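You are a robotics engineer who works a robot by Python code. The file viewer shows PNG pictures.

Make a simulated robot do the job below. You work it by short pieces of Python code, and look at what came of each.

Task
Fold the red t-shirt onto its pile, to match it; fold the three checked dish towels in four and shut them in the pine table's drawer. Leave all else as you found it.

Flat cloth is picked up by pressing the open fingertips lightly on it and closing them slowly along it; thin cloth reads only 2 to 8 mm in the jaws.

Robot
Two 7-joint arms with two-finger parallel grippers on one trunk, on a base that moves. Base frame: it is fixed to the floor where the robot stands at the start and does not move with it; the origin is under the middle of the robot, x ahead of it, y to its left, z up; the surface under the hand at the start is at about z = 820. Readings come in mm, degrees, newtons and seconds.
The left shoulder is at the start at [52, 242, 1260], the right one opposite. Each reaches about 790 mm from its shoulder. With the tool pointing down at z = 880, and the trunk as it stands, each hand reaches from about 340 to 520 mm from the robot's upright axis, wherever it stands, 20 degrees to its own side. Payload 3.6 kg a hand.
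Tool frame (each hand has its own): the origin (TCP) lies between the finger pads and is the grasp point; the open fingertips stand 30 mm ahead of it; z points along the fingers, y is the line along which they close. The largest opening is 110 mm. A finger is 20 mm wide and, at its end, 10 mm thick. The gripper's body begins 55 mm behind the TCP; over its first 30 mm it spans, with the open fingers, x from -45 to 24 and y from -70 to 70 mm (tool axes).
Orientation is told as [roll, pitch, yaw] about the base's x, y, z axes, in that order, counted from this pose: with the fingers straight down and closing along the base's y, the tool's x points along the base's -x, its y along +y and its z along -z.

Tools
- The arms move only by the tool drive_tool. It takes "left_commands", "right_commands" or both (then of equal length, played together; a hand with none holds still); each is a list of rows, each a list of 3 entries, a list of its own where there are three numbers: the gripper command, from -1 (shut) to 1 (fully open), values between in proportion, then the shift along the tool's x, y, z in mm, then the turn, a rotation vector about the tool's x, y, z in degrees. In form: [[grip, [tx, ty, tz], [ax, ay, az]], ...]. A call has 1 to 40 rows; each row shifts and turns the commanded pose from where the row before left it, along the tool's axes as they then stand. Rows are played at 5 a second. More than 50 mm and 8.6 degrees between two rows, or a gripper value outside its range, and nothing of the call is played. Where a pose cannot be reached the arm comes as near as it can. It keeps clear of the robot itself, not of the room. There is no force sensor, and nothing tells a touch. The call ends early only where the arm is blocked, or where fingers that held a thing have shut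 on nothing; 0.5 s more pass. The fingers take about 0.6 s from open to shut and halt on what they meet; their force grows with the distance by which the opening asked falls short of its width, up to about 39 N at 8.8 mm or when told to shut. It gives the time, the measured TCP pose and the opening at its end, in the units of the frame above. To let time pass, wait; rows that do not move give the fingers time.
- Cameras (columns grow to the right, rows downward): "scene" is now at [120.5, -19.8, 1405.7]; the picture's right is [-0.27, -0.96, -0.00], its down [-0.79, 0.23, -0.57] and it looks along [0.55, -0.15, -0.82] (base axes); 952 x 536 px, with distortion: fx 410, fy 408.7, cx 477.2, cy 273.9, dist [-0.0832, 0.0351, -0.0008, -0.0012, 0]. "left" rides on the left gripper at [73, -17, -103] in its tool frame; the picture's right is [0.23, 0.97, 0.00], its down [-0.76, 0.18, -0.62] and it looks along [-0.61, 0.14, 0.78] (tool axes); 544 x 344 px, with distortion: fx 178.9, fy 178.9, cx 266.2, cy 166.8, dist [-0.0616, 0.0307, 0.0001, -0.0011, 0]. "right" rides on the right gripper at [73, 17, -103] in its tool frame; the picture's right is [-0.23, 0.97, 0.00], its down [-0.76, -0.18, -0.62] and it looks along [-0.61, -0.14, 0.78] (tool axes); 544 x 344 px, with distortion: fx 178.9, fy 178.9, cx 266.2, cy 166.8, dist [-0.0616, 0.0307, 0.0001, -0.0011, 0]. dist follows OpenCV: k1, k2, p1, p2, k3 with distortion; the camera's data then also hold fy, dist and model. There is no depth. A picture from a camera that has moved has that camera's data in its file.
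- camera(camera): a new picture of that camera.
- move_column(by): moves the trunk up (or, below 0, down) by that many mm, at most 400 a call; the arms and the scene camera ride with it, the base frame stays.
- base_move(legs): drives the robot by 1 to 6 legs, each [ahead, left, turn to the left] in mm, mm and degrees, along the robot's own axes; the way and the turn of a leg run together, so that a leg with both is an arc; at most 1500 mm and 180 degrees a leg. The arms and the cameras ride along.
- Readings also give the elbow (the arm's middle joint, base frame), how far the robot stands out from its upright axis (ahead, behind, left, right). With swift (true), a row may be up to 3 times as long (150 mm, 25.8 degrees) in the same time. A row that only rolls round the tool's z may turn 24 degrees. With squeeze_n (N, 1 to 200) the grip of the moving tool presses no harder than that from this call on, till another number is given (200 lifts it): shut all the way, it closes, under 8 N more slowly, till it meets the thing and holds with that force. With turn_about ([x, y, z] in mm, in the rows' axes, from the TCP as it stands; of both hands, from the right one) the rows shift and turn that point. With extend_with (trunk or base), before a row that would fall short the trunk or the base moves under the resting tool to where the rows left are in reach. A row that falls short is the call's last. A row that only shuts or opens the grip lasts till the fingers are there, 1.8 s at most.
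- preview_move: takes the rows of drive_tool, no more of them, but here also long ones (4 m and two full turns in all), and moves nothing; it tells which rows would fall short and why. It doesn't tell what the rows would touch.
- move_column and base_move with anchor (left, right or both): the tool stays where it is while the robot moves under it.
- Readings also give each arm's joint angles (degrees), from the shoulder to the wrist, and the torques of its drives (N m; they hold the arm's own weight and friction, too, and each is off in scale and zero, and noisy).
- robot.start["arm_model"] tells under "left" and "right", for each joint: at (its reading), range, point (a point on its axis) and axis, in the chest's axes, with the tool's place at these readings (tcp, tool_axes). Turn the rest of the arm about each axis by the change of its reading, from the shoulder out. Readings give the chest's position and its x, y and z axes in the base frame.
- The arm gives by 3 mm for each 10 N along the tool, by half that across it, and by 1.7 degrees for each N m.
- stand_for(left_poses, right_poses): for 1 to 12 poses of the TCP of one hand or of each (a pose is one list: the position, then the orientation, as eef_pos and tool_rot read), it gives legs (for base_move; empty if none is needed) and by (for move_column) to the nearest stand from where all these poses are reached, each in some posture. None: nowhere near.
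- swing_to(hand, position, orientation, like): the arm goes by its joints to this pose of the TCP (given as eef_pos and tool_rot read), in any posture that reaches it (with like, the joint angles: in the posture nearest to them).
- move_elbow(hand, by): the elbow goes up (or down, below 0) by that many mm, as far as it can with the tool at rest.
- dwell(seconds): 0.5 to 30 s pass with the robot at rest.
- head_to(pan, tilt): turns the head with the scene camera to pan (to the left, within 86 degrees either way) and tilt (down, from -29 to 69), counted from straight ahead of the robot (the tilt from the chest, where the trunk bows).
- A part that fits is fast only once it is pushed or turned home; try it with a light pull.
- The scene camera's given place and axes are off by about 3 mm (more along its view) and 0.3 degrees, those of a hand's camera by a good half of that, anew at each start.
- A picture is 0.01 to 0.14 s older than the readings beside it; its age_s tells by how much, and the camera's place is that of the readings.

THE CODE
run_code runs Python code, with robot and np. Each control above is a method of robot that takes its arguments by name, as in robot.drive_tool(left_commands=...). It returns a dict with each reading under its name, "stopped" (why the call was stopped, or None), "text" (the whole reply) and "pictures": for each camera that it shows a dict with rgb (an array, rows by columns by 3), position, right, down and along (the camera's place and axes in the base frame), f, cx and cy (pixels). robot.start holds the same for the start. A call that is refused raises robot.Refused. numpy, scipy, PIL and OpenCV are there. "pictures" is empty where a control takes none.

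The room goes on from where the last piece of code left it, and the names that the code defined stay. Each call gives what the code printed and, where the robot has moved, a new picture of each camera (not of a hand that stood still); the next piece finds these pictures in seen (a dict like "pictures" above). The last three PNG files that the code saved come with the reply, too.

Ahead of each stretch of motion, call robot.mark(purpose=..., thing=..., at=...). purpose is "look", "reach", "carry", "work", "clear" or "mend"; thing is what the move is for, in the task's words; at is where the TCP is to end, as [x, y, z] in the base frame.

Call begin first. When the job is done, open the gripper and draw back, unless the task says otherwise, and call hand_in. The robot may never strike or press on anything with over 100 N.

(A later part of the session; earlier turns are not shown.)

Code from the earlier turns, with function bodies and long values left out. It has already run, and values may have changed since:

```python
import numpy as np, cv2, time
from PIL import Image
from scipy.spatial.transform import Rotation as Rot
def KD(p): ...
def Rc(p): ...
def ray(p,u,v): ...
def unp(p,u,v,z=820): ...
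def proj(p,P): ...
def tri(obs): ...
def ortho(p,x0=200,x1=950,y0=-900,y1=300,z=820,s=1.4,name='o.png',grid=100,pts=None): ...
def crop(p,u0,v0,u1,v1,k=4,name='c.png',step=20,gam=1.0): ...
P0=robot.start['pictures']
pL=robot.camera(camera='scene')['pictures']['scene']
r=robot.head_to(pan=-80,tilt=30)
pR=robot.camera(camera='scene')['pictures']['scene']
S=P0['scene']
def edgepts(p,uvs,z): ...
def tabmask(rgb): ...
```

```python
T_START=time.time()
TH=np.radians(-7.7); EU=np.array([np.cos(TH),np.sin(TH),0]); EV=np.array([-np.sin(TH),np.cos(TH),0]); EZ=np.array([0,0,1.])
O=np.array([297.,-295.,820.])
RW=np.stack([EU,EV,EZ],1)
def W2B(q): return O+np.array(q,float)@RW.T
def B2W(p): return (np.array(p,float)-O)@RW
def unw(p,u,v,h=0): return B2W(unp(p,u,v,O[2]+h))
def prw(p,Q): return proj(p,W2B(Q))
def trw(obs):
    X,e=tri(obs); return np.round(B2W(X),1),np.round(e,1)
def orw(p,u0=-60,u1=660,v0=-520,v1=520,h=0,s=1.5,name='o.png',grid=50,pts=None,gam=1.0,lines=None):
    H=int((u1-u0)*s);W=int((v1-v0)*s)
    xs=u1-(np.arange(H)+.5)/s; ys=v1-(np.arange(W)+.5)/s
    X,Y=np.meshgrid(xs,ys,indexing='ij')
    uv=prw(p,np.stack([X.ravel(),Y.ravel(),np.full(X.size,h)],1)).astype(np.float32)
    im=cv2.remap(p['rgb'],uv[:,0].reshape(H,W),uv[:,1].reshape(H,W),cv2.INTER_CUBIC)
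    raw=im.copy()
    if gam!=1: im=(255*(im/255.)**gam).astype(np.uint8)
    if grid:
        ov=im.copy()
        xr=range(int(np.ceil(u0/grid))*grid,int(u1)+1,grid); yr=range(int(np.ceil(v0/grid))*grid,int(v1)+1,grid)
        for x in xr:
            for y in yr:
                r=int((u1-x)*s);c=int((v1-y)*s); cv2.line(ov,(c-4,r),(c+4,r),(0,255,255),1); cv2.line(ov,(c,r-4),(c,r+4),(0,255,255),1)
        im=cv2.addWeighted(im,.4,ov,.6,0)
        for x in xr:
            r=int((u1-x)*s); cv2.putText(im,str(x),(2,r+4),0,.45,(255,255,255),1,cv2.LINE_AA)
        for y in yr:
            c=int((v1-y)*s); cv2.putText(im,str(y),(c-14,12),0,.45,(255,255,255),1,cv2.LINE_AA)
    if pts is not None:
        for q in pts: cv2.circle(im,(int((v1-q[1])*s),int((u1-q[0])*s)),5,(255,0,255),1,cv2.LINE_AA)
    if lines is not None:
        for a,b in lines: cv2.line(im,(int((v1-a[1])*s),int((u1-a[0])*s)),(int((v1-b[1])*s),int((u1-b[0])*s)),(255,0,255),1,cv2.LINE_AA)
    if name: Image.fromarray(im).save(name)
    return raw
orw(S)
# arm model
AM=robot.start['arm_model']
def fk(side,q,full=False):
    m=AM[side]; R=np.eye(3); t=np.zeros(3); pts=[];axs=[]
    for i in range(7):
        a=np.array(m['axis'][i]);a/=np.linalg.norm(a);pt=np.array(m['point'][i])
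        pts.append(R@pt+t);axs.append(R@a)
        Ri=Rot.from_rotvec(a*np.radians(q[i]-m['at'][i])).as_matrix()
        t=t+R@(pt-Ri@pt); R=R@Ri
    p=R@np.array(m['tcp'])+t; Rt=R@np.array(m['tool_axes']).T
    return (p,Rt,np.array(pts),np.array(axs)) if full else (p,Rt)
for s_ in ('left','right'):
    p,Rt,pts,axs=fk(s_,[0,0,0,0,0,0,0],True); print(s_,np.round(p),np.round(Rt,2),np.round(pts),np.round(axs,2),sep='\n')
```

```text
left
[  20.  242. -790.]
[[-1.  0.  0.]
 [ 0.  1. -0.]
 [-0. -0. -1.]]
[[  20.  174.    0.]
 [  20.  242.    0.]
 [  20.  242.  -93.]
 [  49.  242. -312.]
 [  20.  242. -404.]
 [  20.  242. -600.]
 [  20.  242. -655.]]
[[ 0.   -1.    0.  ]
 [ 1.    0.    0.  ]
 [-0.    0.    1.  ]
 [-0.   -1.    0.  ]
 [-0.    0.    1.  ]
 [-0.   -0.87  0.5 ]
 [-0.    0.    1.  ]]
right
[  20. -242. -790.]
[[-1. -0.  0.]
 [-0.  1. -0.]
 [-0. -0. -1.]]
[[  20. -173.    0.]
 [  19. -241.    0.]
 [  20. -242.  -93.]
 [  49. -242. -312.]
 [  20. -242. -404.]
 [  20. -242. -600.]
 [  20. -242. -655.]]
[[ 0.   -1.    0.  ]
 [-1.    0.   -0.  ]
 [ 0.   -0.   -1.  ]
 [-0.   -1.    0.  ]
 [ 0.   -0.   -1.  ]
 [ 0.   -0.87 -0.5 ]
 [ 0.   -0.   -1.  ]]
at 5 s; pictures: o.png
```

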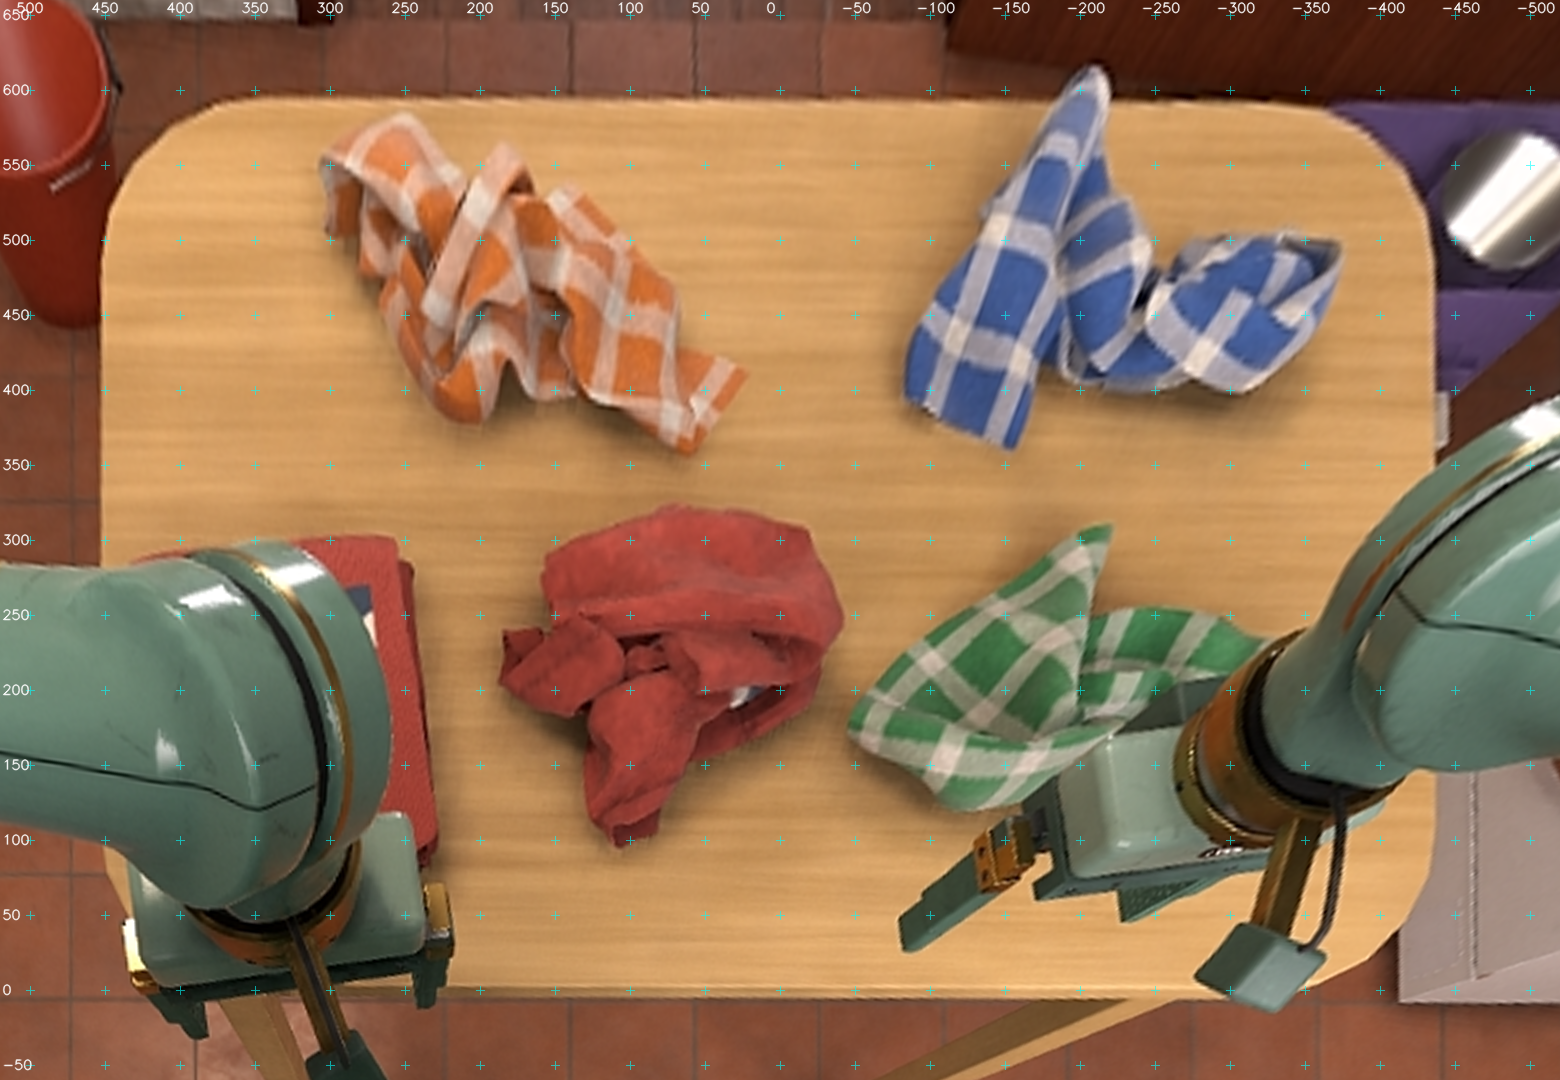

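```python
R0=np.diag([-1.,1,-1])
def rpy2R(rpy): return Rot.from_euler('xyz',rpy,degrees=True).as_matrix()@R0
def R2rpy(R): return Rot.from_matrix(R@R0.T).as_euler('xyz',degrees=True)
def ik(side,p,R,q0,it=60):
    lim=np.array(AM[side]['range']); lo=lim[:,0]+3; hi=lim[:,1]-3
    q=np.clip(np.array(q0,float),lo,hi)
    for k in range(it):
        pp,RR,pts,axs=fk(side,q,True)
        e=np.r_[(p-pp)/200,Rot.from_matrix(R@RR.T).as_rotvec()]
        if np.linalg.norm(e)<2e-3: return q,True
        J=np.vstack([np.cross(axs,pp-pts).T/200,axs.T])
        free=np.ones(7,bool)
        for _ in range(3):
            Jf=J*free
            dq=np.degrees(Jf.T@np.linalg.solve(Jf@Jf.T+2e-3*np.eye(6),e))
            bad=((q<=lo+1e-6)&(dq<0))|((q>=hi-1e-6)&(dq>0))
            if not bad.any(): break
            free&=~bad
        m=np.abs(dq).max()
        if m>20: dq*=20/m
        q=np.clip(q+dq,lo,hi)
    return q,False
st=robot.start
CP=np.array(st['chest position']); CR=np.array(st['chest axes']).T
t0=time.time()
q0=st['right_joint angles']
for dz in (0,-120):
  for pitch in (0,-20,-40):
    print('dz',dz,'pitch',pitch)
    for y in (100,0,-100,-200,-300,-400):
        row=''
        for x in range(200,851,50):
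            p=CR.T@(np.array([x,y,850.-dz])-CP); R=CR.T@rpy2R([0,pitch,0])
            ok=ik('right',p,R,q0,40)[1] or ik('right',p,R,[50,30,-60,80,90,-80,120],40)[1]
            row+='#' if ok else '.'
        print('  y',y,row)
print(time.time()-t0)
print(rpy2R([0,-40,0]))
```

```text
dz 0 pitch 0
  y 100 ######........
  y 0 ########......
  y -100 ########......
  y -200 #########.....
  y -300 #########.....
  y -400 ########......
dz 0 pitch -20
  y 100 #######.......
  y 0 #########.....
  y -100 ##########....
  y -200 .#########....
  y -300 .#########....
  y -400 ##########....
dz 0 pitch -40
  y 100 ########......
  y 0 ##########....
  y -100 ##########....
  y -200 ###########...
  y -300 ###########...
  y -400 ##########....
dz -120 pitch 0
  y 100 #######.......
  y 0 ########......
  y -100 .########.....
  y -200 ..#######.....
  y -300 ..#######.....
  y -400 .########.....
dz -120 pitch -20
  y 100 .#######......
  y 0 ..########....
  y -100 ..########....
  y -200 ...########...
  y -300 ...########...
  y -400 ..########....
dz -120 pitch -40
  y 100 #..######.....
  y 0 #.#########...
  y -100 ...########...
  y -200 ....########..
  y -300 ....########..
  y -400 ...########...
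4.051029682159424
[[-0.76604444  0.          0.64278761]
 [ 0.          1.          0.        ]
 [-0.64278761  0.         -0.76604444]]
at 5 s; pictures: none, as the robot has not moved
```

```python
from scipy.interpolate import PchipInterpolator
from scipy.spatial.transform import Slerp
np.set_printoptions(suppress=True,precision=1,linewidth=160)
ST={}; CMD={}
def upd(r,sync=False):
    for k,v in r.items():
        if k not in('pictures','text'): ST[k]=v
    if sync:
        for s in('left','right'):
            R=RW.T@rpy2R(ST[s+'_tool_rot']); g=CMD[s]['g'] if s in CMD else 110.
            CMD[s]=dict(p=B2W(ST[s+'_eef_pos'])+30*R[:,2],R=R,g=g)
def meas(s):
    R=RW.T@rpy2R(ST[s+'_tool_rot']); return B2W(ST[s+'_eef_pos'])+30*R[:,2],R
def ori(yaw=0,tilt=0,tdir=None):
    if tdir is None: tdir=yaw
    a=np.radians(tdir); ax=np.array([np.sin(a),-np.cos(a),0])
    return Rot.from_rotvec(ax*np.radians(tilt)).as_matrix()@Rot.from_euler('z',yaw,degrees=True).as_matrix()@R0
def wp(p=None,R=None,g=None,n=None): return dict(p=None if p is None else np.array(p,float),R=R,g=g,n=n)
def plan(L=None,Rr=None,step=35,astep=7.5,lin=False):
    hs={s:w for s,w in(('left',L),('right',Rr)) if w}
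    m=max(len(w) for w in hs.values()); K={}
    for s,w in hs.items():
        w=list(w)+[wp()]*(m-len(w)); cur=dict(CMD[s]); ks=[dict(cur,n=None)]
        for x in w:
            x=x or wp()
            cur={k:(cur[k] if x[k] is None else x[k]) for k in('p','R','g')}; ks.append(dict(cur,n=x['n']))
        K[s]=ks
    ns=[]
    for i in range(m):
        n=1; fixed=None
        for s,ks in K.items():
            a,b=ks[i],ks[i+1]
            d=max(np.linalg.norm(b['p']-a['p']),np.linalg.norm(b['p']-30*b['R'][:,2]-a['p']+30*a['R'][:,2]))
            an=np.degrees(Rot.from_matrix(a['R'].T@b['R']).magnitude())
            n=max(n,int(np.ceil(d/step-1e-6)),int(np.ceil(an/astep-1e-6)))
            if b['n']: fixed=max(fixed or 0,b['n'])
        ns.append(max(n,fixed or 0))
    T=np.r_[0,np.cumsum(ns)]; ts=np.arange(T[-1]+1); out={}
    for s,ks in K.items():
        P=np.array([k['p'] for k in ks])
        ps=np.stack([np.interp(ts,T,P[:,j]) for j in range(3)],1) if(lin or m==1) else PchipInterpolator(T,P)(ts)
        Rs=Slerp(T,Rot.from_matrix([k['R'] for k in ks]))(ts).as_matrix()
        gs=np.interp(ts,T,[k['g'] for k in ks])
        out[s]=(ps,Rs,gs)
    return out
def torows(tr,lim=49.5):
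    ps,Rs,gs=tr; tc=ps-30*Rs[:,:,2]; rows=[]
    for i in range(1,len(ps)):
        rows.append([float(np.clip(gs[i]/55-1,-1,1)),(Rs[i-1].T@(tc[i]-tc[i-1])).tolist(),np.degrees(Rot.from_matrix(Rs[i-1].T@Rs[i]).as_rotvec()).tolist()])
    return rows
def show():
    for s in('left','right'):
        p,R=meas(s); print(s,'tip',p,'err',p-CMD[s]['p'],'ang %.1f'%np.degrees(Rot.from_matrix(R.T@CMD[s]['R']).magnitude()),'w',ST[s+'_width'],'q',np.round(ST[s+'_joint angles']).astype(int),'elb',np.round(B2W(ST[s+'_elbow'])))
def prev(L=None,Rr=None,**k):
    o=plan(L,Rr,**k); rows={s+'_commands':torows(t) for s,t in o.items()}
    n=len(list(rows.values())[0])
    if n>40:
        o={s:tuple(a[np.unique(np.r_[np.arange(0,n+1,int(np.ceil(n/39))),n])] for a in t) for s,t in o.items()}; rows={s+'_commands':torows(t) for s,t in o.items()}
    r=robot.preview_move(**rows); print(n,'rows:',r['text'][:900]); return r
PIC={}
def play(o,quiet=False,**kw):
    rows={s:torows(t) for s,t in o.items()}; n=len(list(rows.values())[0]); i=0
    while i<n:
        j=min(n,i+40)
        r=robot.drive_tool(**{s+'_commands':x[i:j] for s,x in rows.items()},**kw)
        upd(r); PIC.update(r.get('pictures') or {})
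        for s,t in o.items(): CMD[s]=dict(p=t[0][j].copy(),R=t[1][j].copy(),g=float(t[2][j]))
        if r['stopped'] or 'short' in r['text']:
            print('STOPPED',r['stopped'],[l for l in r['text'].split('\n') if ':' not in l[:28] or 'short' in l]); show(); upd(r,True); raise RuntimeError('stopped')
        i=j
    if not quiet: show()
    return r
def go(L=None,Rr=None,step=35,astep=7.5,lin=False,quiet=False,**kw):
    st_=step
    while True:
        o=plan(L,Rr,st_,astep,lin)
        mx=max(np.linalg.norm(r[1]) for t in o.values() for r in torows(t))
        if mx<=(149 if kw.get('swift') else 49.7): break
        st_*=.93
    return play(o,quiet,**kw)
def mark(purpose,thing,p): robot.mark(purpose=purpose,thing=thing,at=[float(x) for x in W2B(np.array(p,float)+[0,0,30])])
def cam(c='scene'):
    r=robot.camera(camera=c); PIC[c]=r['pictures'][c]; return PIC[c]
upd(r,True)
show()
prev([wp([0,600,130],ori(0))])
```

```text
left tip [-51.4 296.2 122.4] err [0. 0. 0.] ang 0.0 w 110.0 q [  76   14  -94  121  107 -113  144] elb [-32. 586. 339.]
right tip [ -1.4 -83.  105.9] err [0. 0. 0.] ang 0.0 w 110.0 q [  6  90 -28 133  95 -84  70] elb [-182. -286.  429.]
9 rows: every row is in reach
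at 5 s; pictures: scene
```

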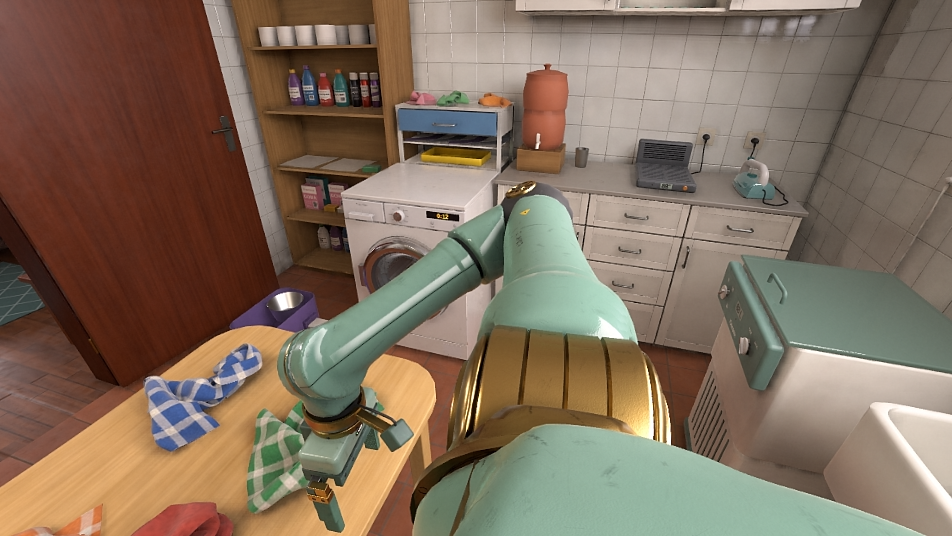

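```python
mark('look','t-shirt pile',[0,540,110])
go([wp([0,540,110],ori(-15,30))])
upd(robot.head_to(pan=-8,tilt=55))
s1=cam(); l1=cam('left')
orw(s1,0,380,130,500,h=35,s=3,grid=50,name='o.png')
crop(l1,0,0,544,344,3,'l.png',40)
```

```text
left tip [ -0.6 540.8 110.8] err [-0.6  0.8  0.8] ang 0.4 w 110.0 q [ 58  75 -86 140  53 -68  74] elb [-265.  802.  376.]
right tip [ -1.7 -82.9 105.9] err [-0.2  0.2  0. ] ang 0.1 w 110.0 q [  6  90 -28 133  96 -84  70] elb [-182. -286.  429.]
at 9 s; pictures: scene, left, o.png, l.png
```

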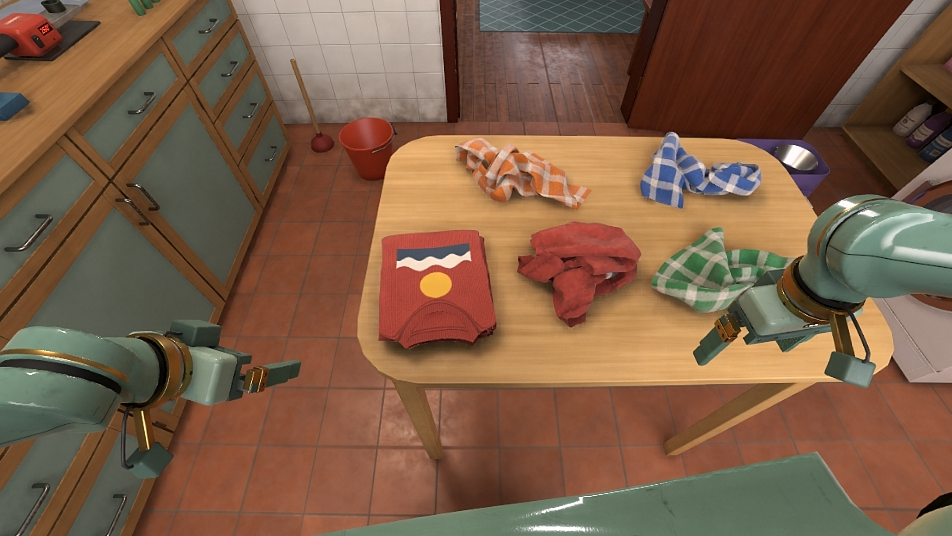

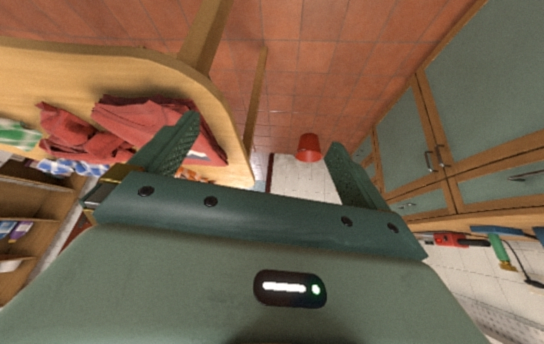

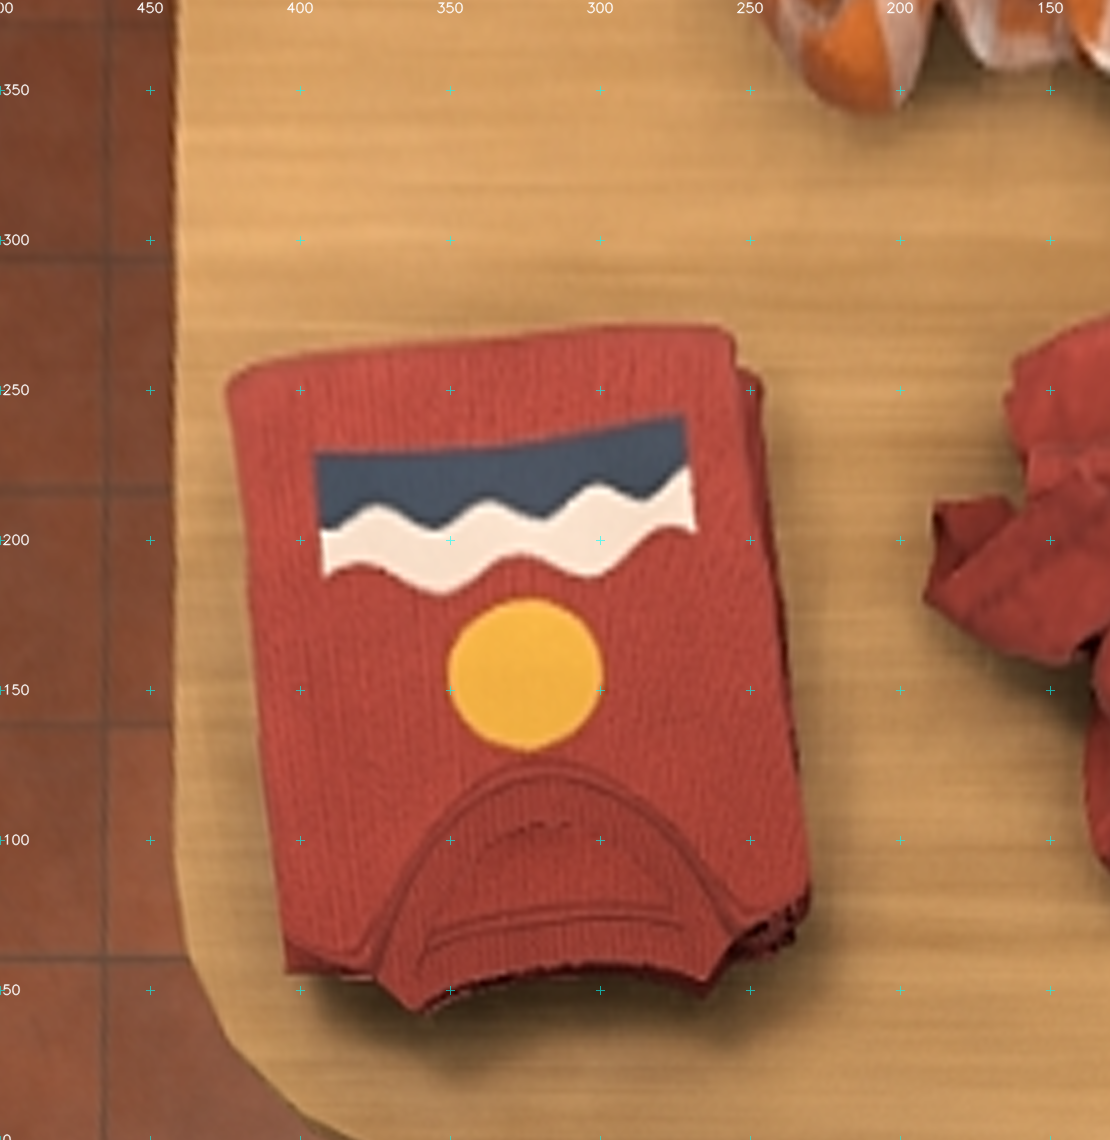

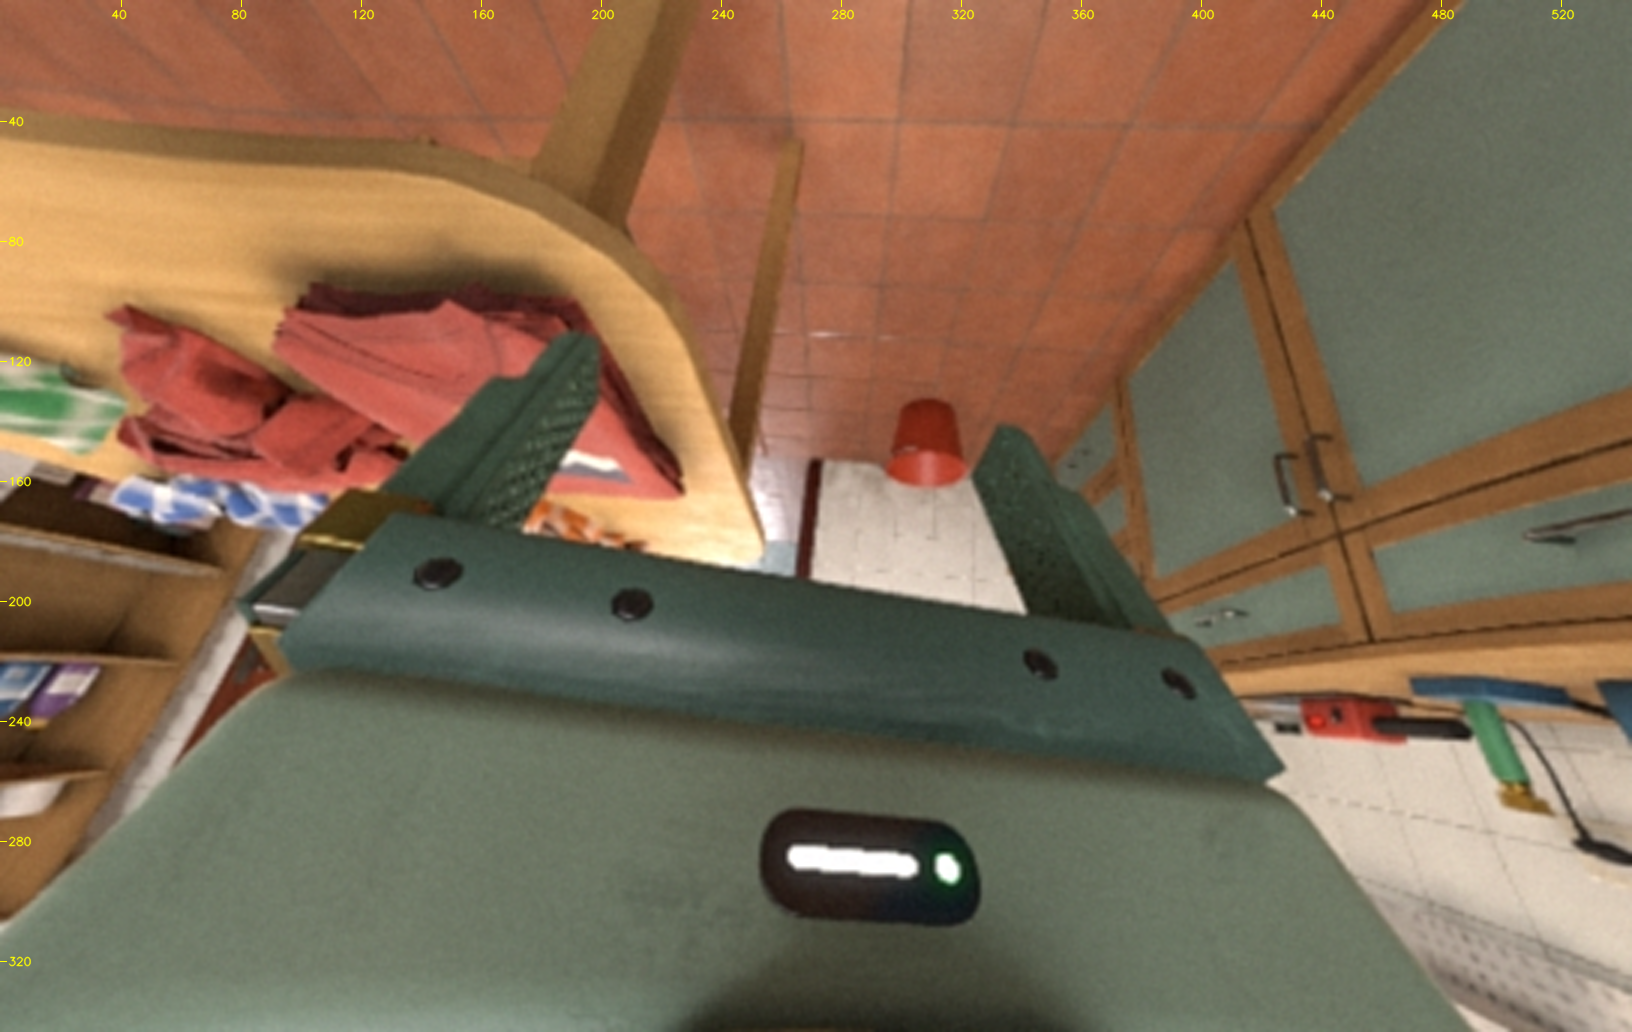

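```python
print('cam',B2W(l1['position']))
for h in (-40,-60,-80,-100,-120,-200,-820): print(h,unw(l1,143,46,h), unw(l1,177,57,h),unw(l1,197,68,h))
crop(s1,360,210,520,370,7,'c.png',10)
crop(l1,20,20,260,190,6,'l.png',10)
crop(s1,500,200,670,345,7,'c2.png',10)
```

```text
cam [-130.5  558.5  188.9]
-40 [ 20.3 345.4 -40. ] [ 36.3 388.  -40. ] [ 54.5 411.3 -40. ]
-60 [ 33.5 326.8 -60. ] [ 50.9 373.2 -60. ] [ 70.7 398.5 -60. ]
-80 [ 46.6 308.2 -80. ] [ 65.5 358.3 -80. ] [ 86.8 385.6 -80. ]
-100 [  59.8  289.6 -100. ] [  80.1  343.4 -100. ] [ 103.   372.7 -100. ]
-120 [  73.  271. -120.] [  94.6  328.5 -120. ] [ 119.1  359.9 -120. ]
-200 [ 125.7  196.5 -200. ] [ 152.9  268.9 -200. ] [ 183.8  308.5 -200. ]
-820 [ 534.1 -380.4 -820. ] [ 604.8 -192.6 -820. ] [ 684.9  -90.1 -820. ]
at 9 s; pictures: c.png, l.png, c2.png
```

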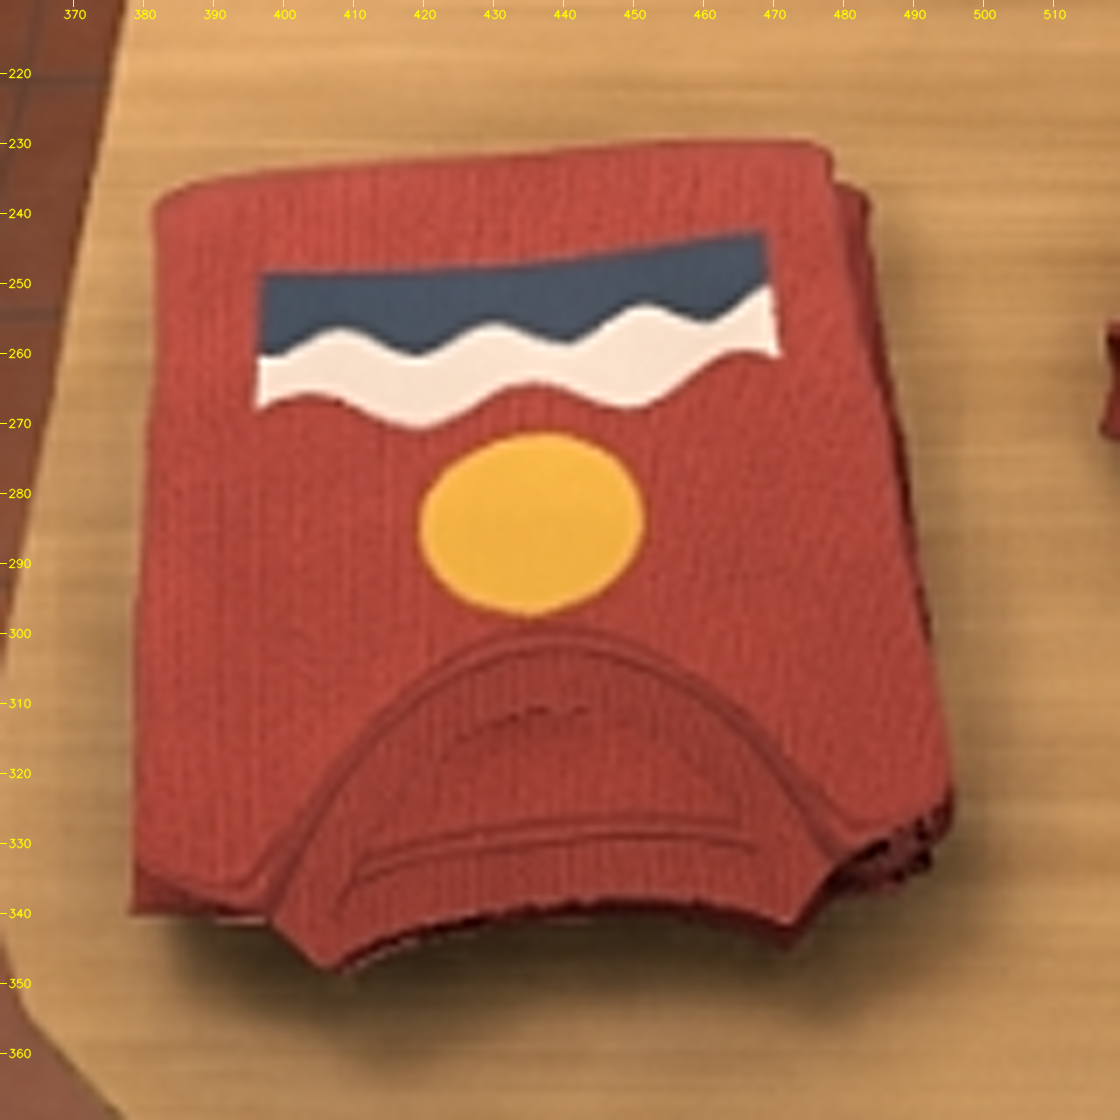

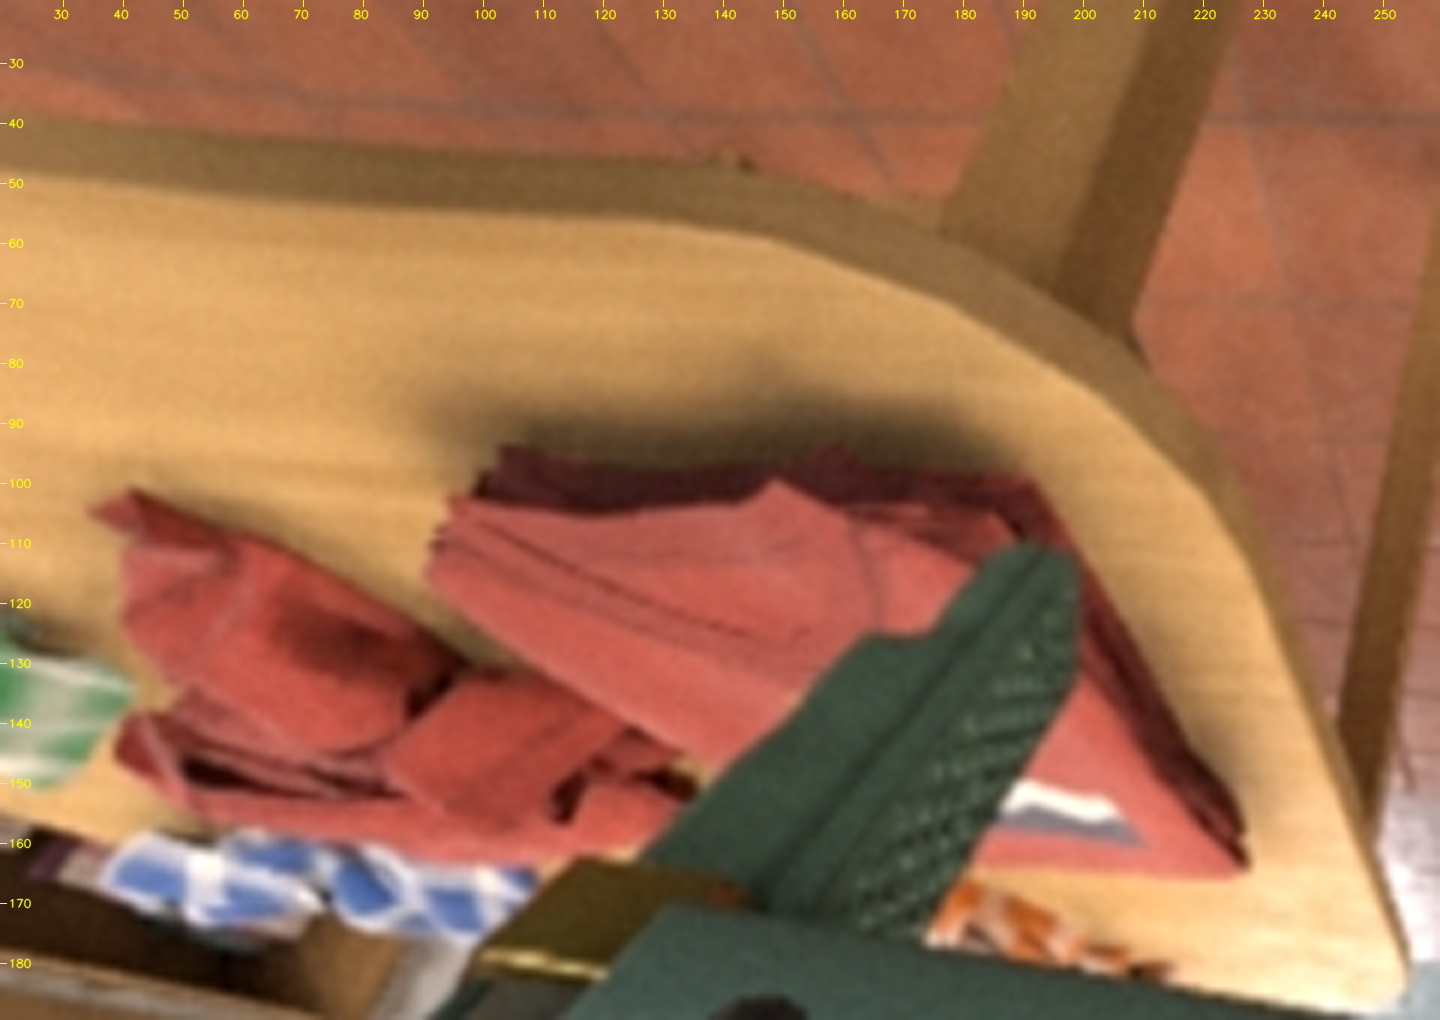

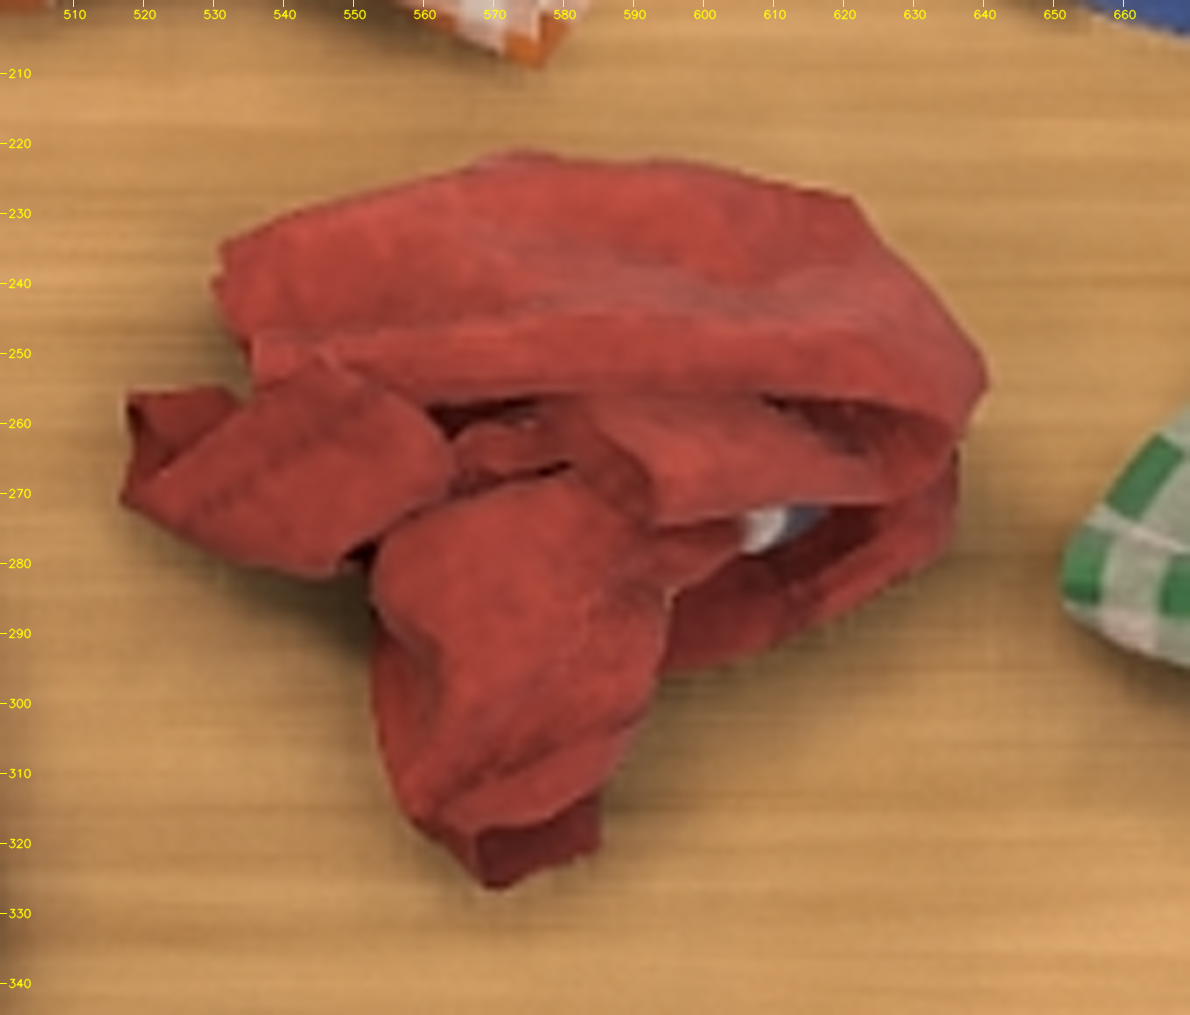

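```python
w=[wp([-70,500,-10],ori(-30,50))]
prev(w)
mark('look',"pine table's drawer",w[0]['p'])
go(w)
l2=cam('left')
crop(l2,0,0,544,344,3,'l.png',40,gam=.7)
```

```text
5 rows: every row is in reach
left tip [-71.1 500.5 -10.5] err [-1.1  0.5 -0.5] ang 0.3 w 110.0 q [ 22  71 -87 124 -34 -35 100] elb [-313.  786.  316.]
right tip [ -1.4 -83.  105.8] err [ 0.   0.  -0.1] ang 0.0 w 110.0 q [  6  90 -28 133  96 -84  70] elb [-182. -286.  429.]
at 10 s; pictures: scene, left, l.png
```

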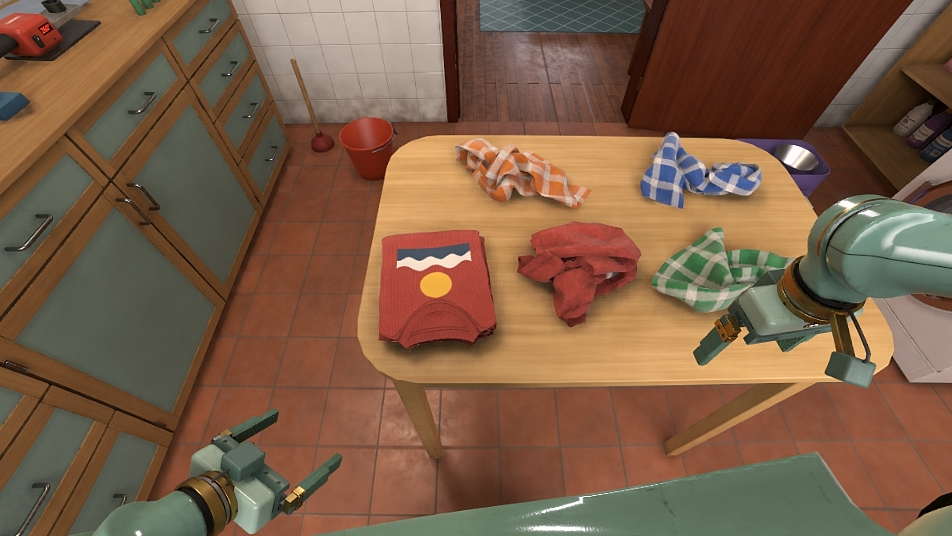

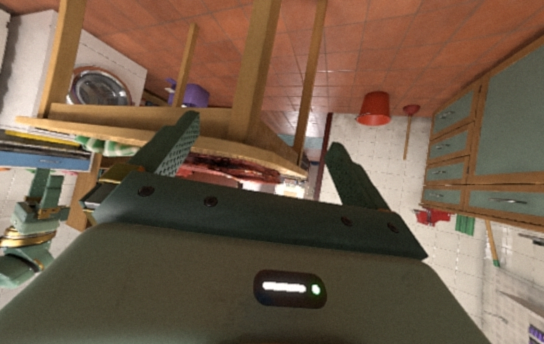

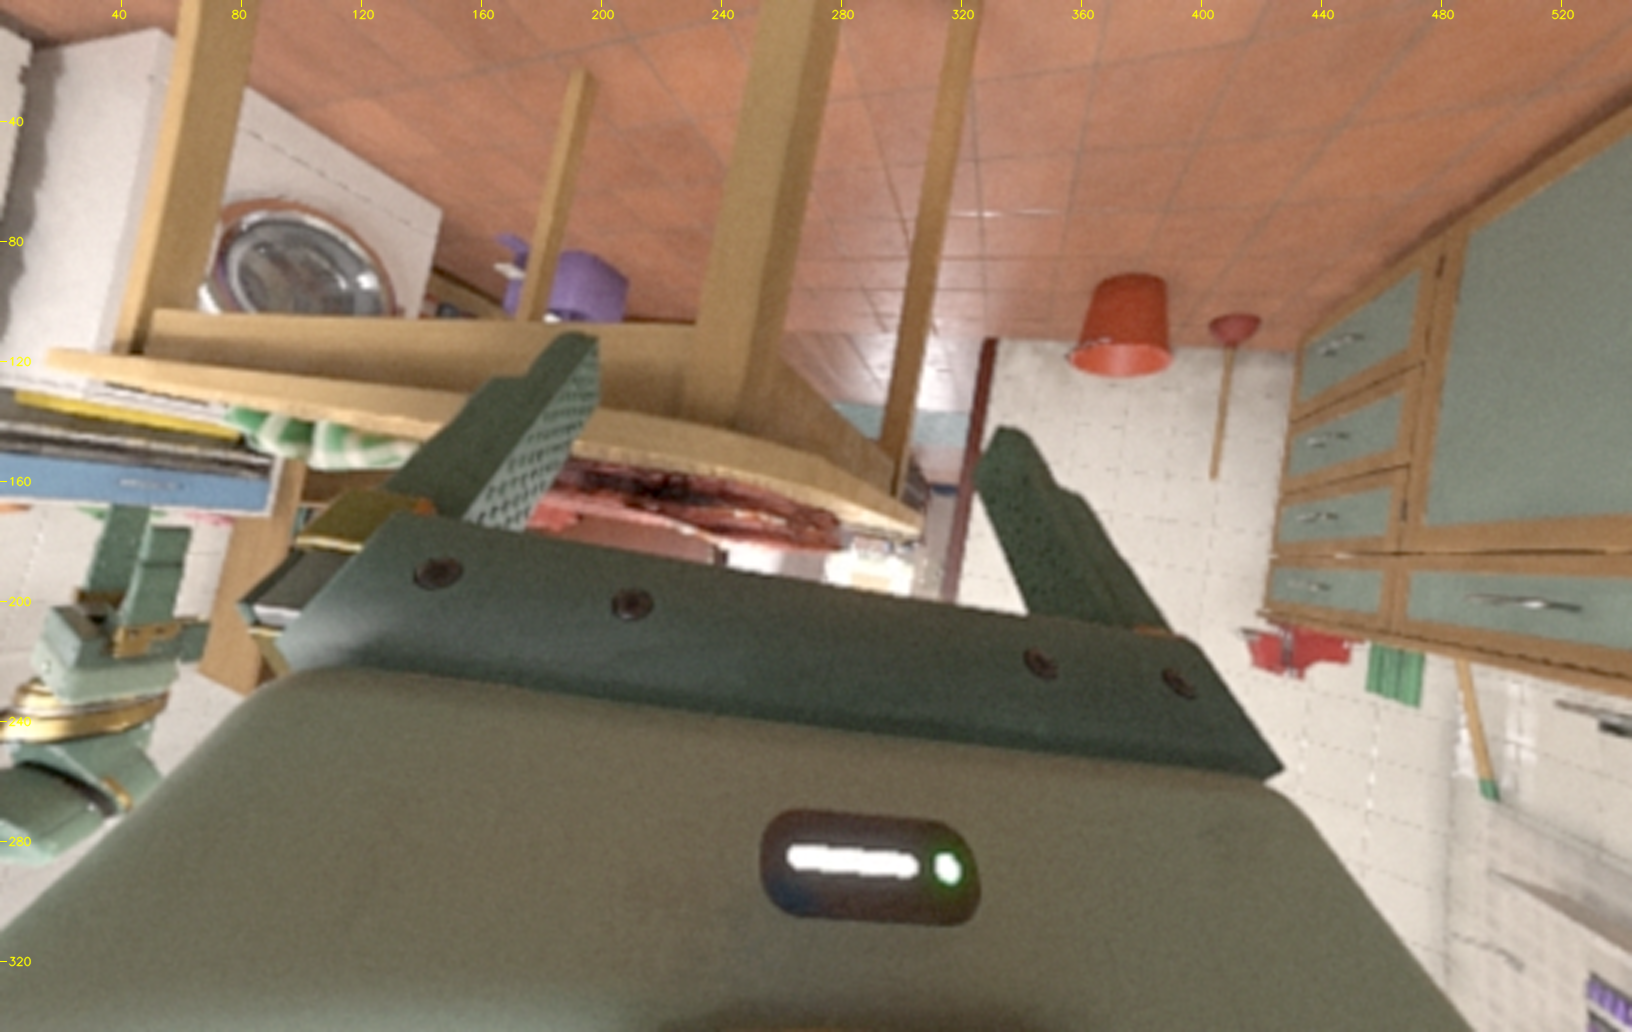

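```python
mark('look',"pine table's drawer",CMD['left']['p'])
upd(robot.head_to(pan=-10,tilt=15))
sF=cam()
crop(sF,380,0,740,400,3,'c.png',20)
```

```text
at 12 s; pictures: scene, c.png
```

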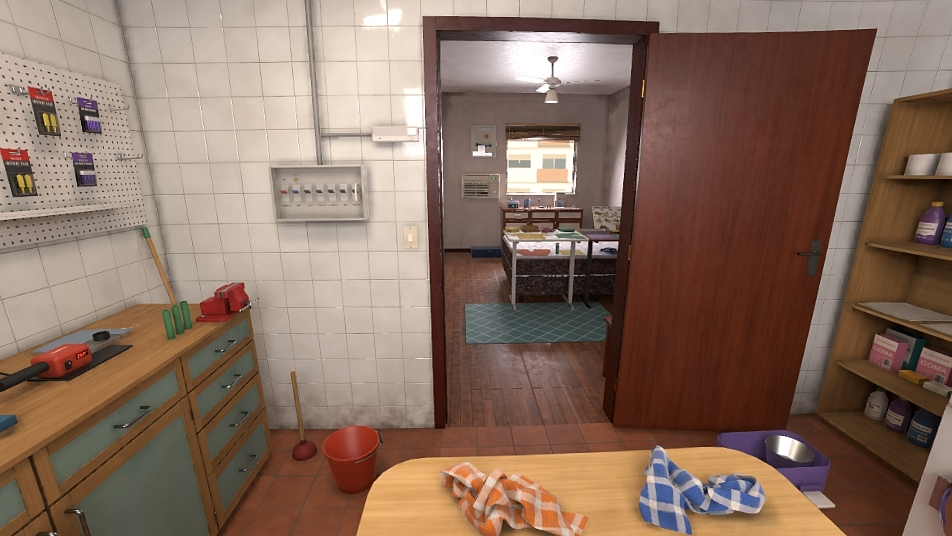

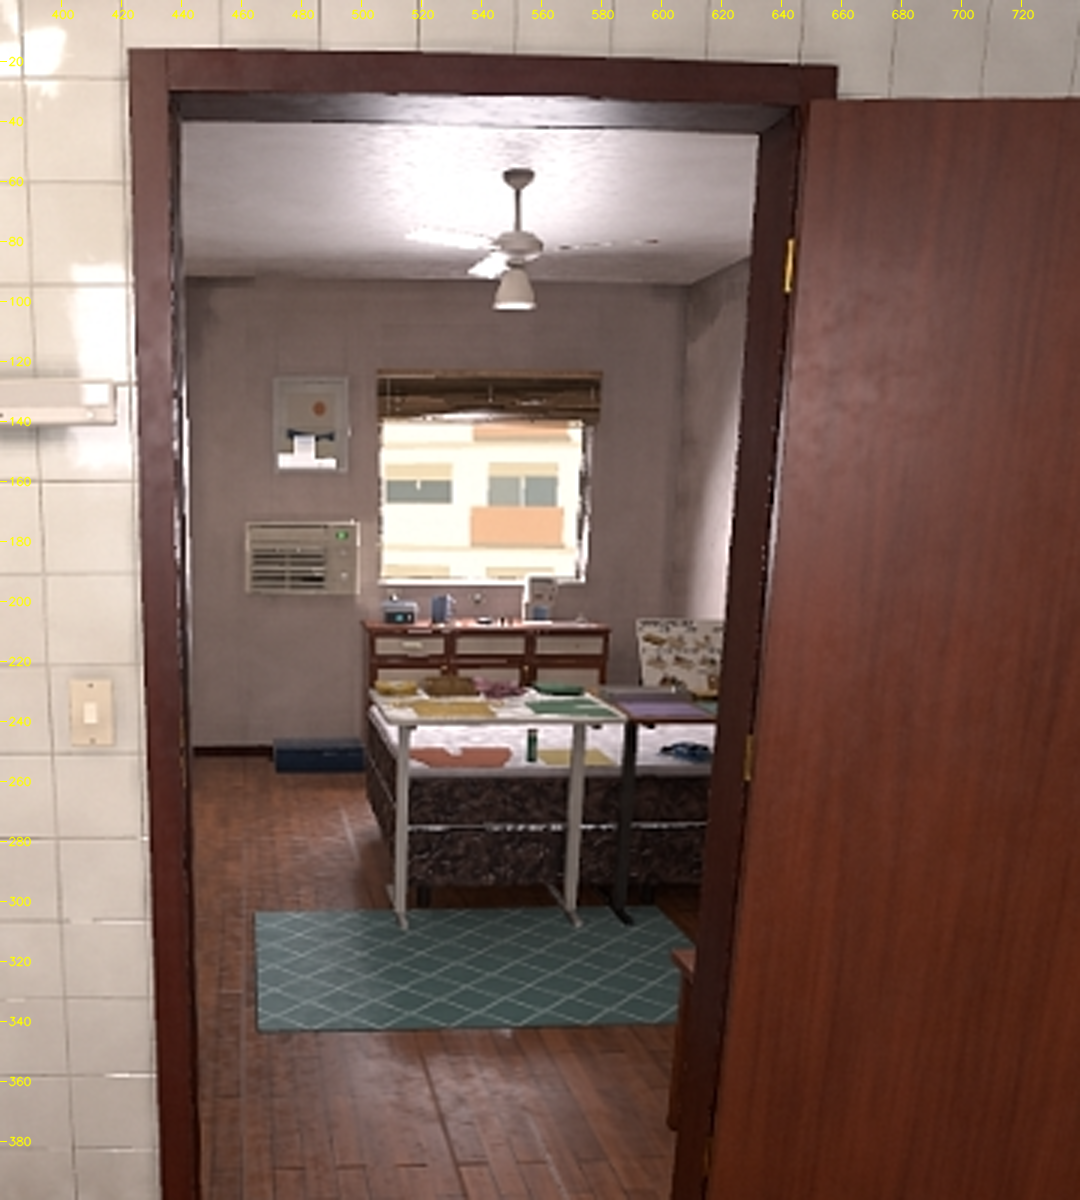

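```python
im=l2['rgb'][85:185,0:330][::-1,::-1]
im=(255*(im/255.)**.7).astype(np.uint8)
Image.fromarray(cv2.resize(im,None,fx=5.5,fy=5.5,interpolation=cv2.INTER_CUBIC)).save('l.png')
# floor map
def floormap(ps,name='f.png',u0=-1800,u1=2200,v0=-2400,v1=1800,s=.3):
    acc=None
    for p in ps:
        im=orw(p,u0,u1,v0,v1,h=-820,s=s,name=None,grid=0)
        if acc is None: acc=im
        else:
            m=acc.sum(2)==0; acc[m]=im[m]
    for x in range(-1500,u1,500): cv2.line(acc,(0,int((u1-x)*s)),(acc.shape[1],int((u1-x)*s)),(0,255,255),1); cv2.putText(acc,str(x),(2,int((u1-x)*s)-2),0,.5,(255,255,255),1)
    for y in range(-2000,v1,500): cv2.line(acc,(int((v1-y)*s),0),(int((v1-y)*s),acc.shape[0]),(0,255,255),1); cv2.putText(acc,str(y),(int((v1-y)*s)+2,12),0,.5,(255,255,255),1)
    Image.fromarray(acc).save(name)
floormap([s1,sF,pR,pL])
print(B2W([0,0,0]))
```

```text
[-333.8  252.5 -820. ]
at 12 s; pictures: l.png, f.png
```

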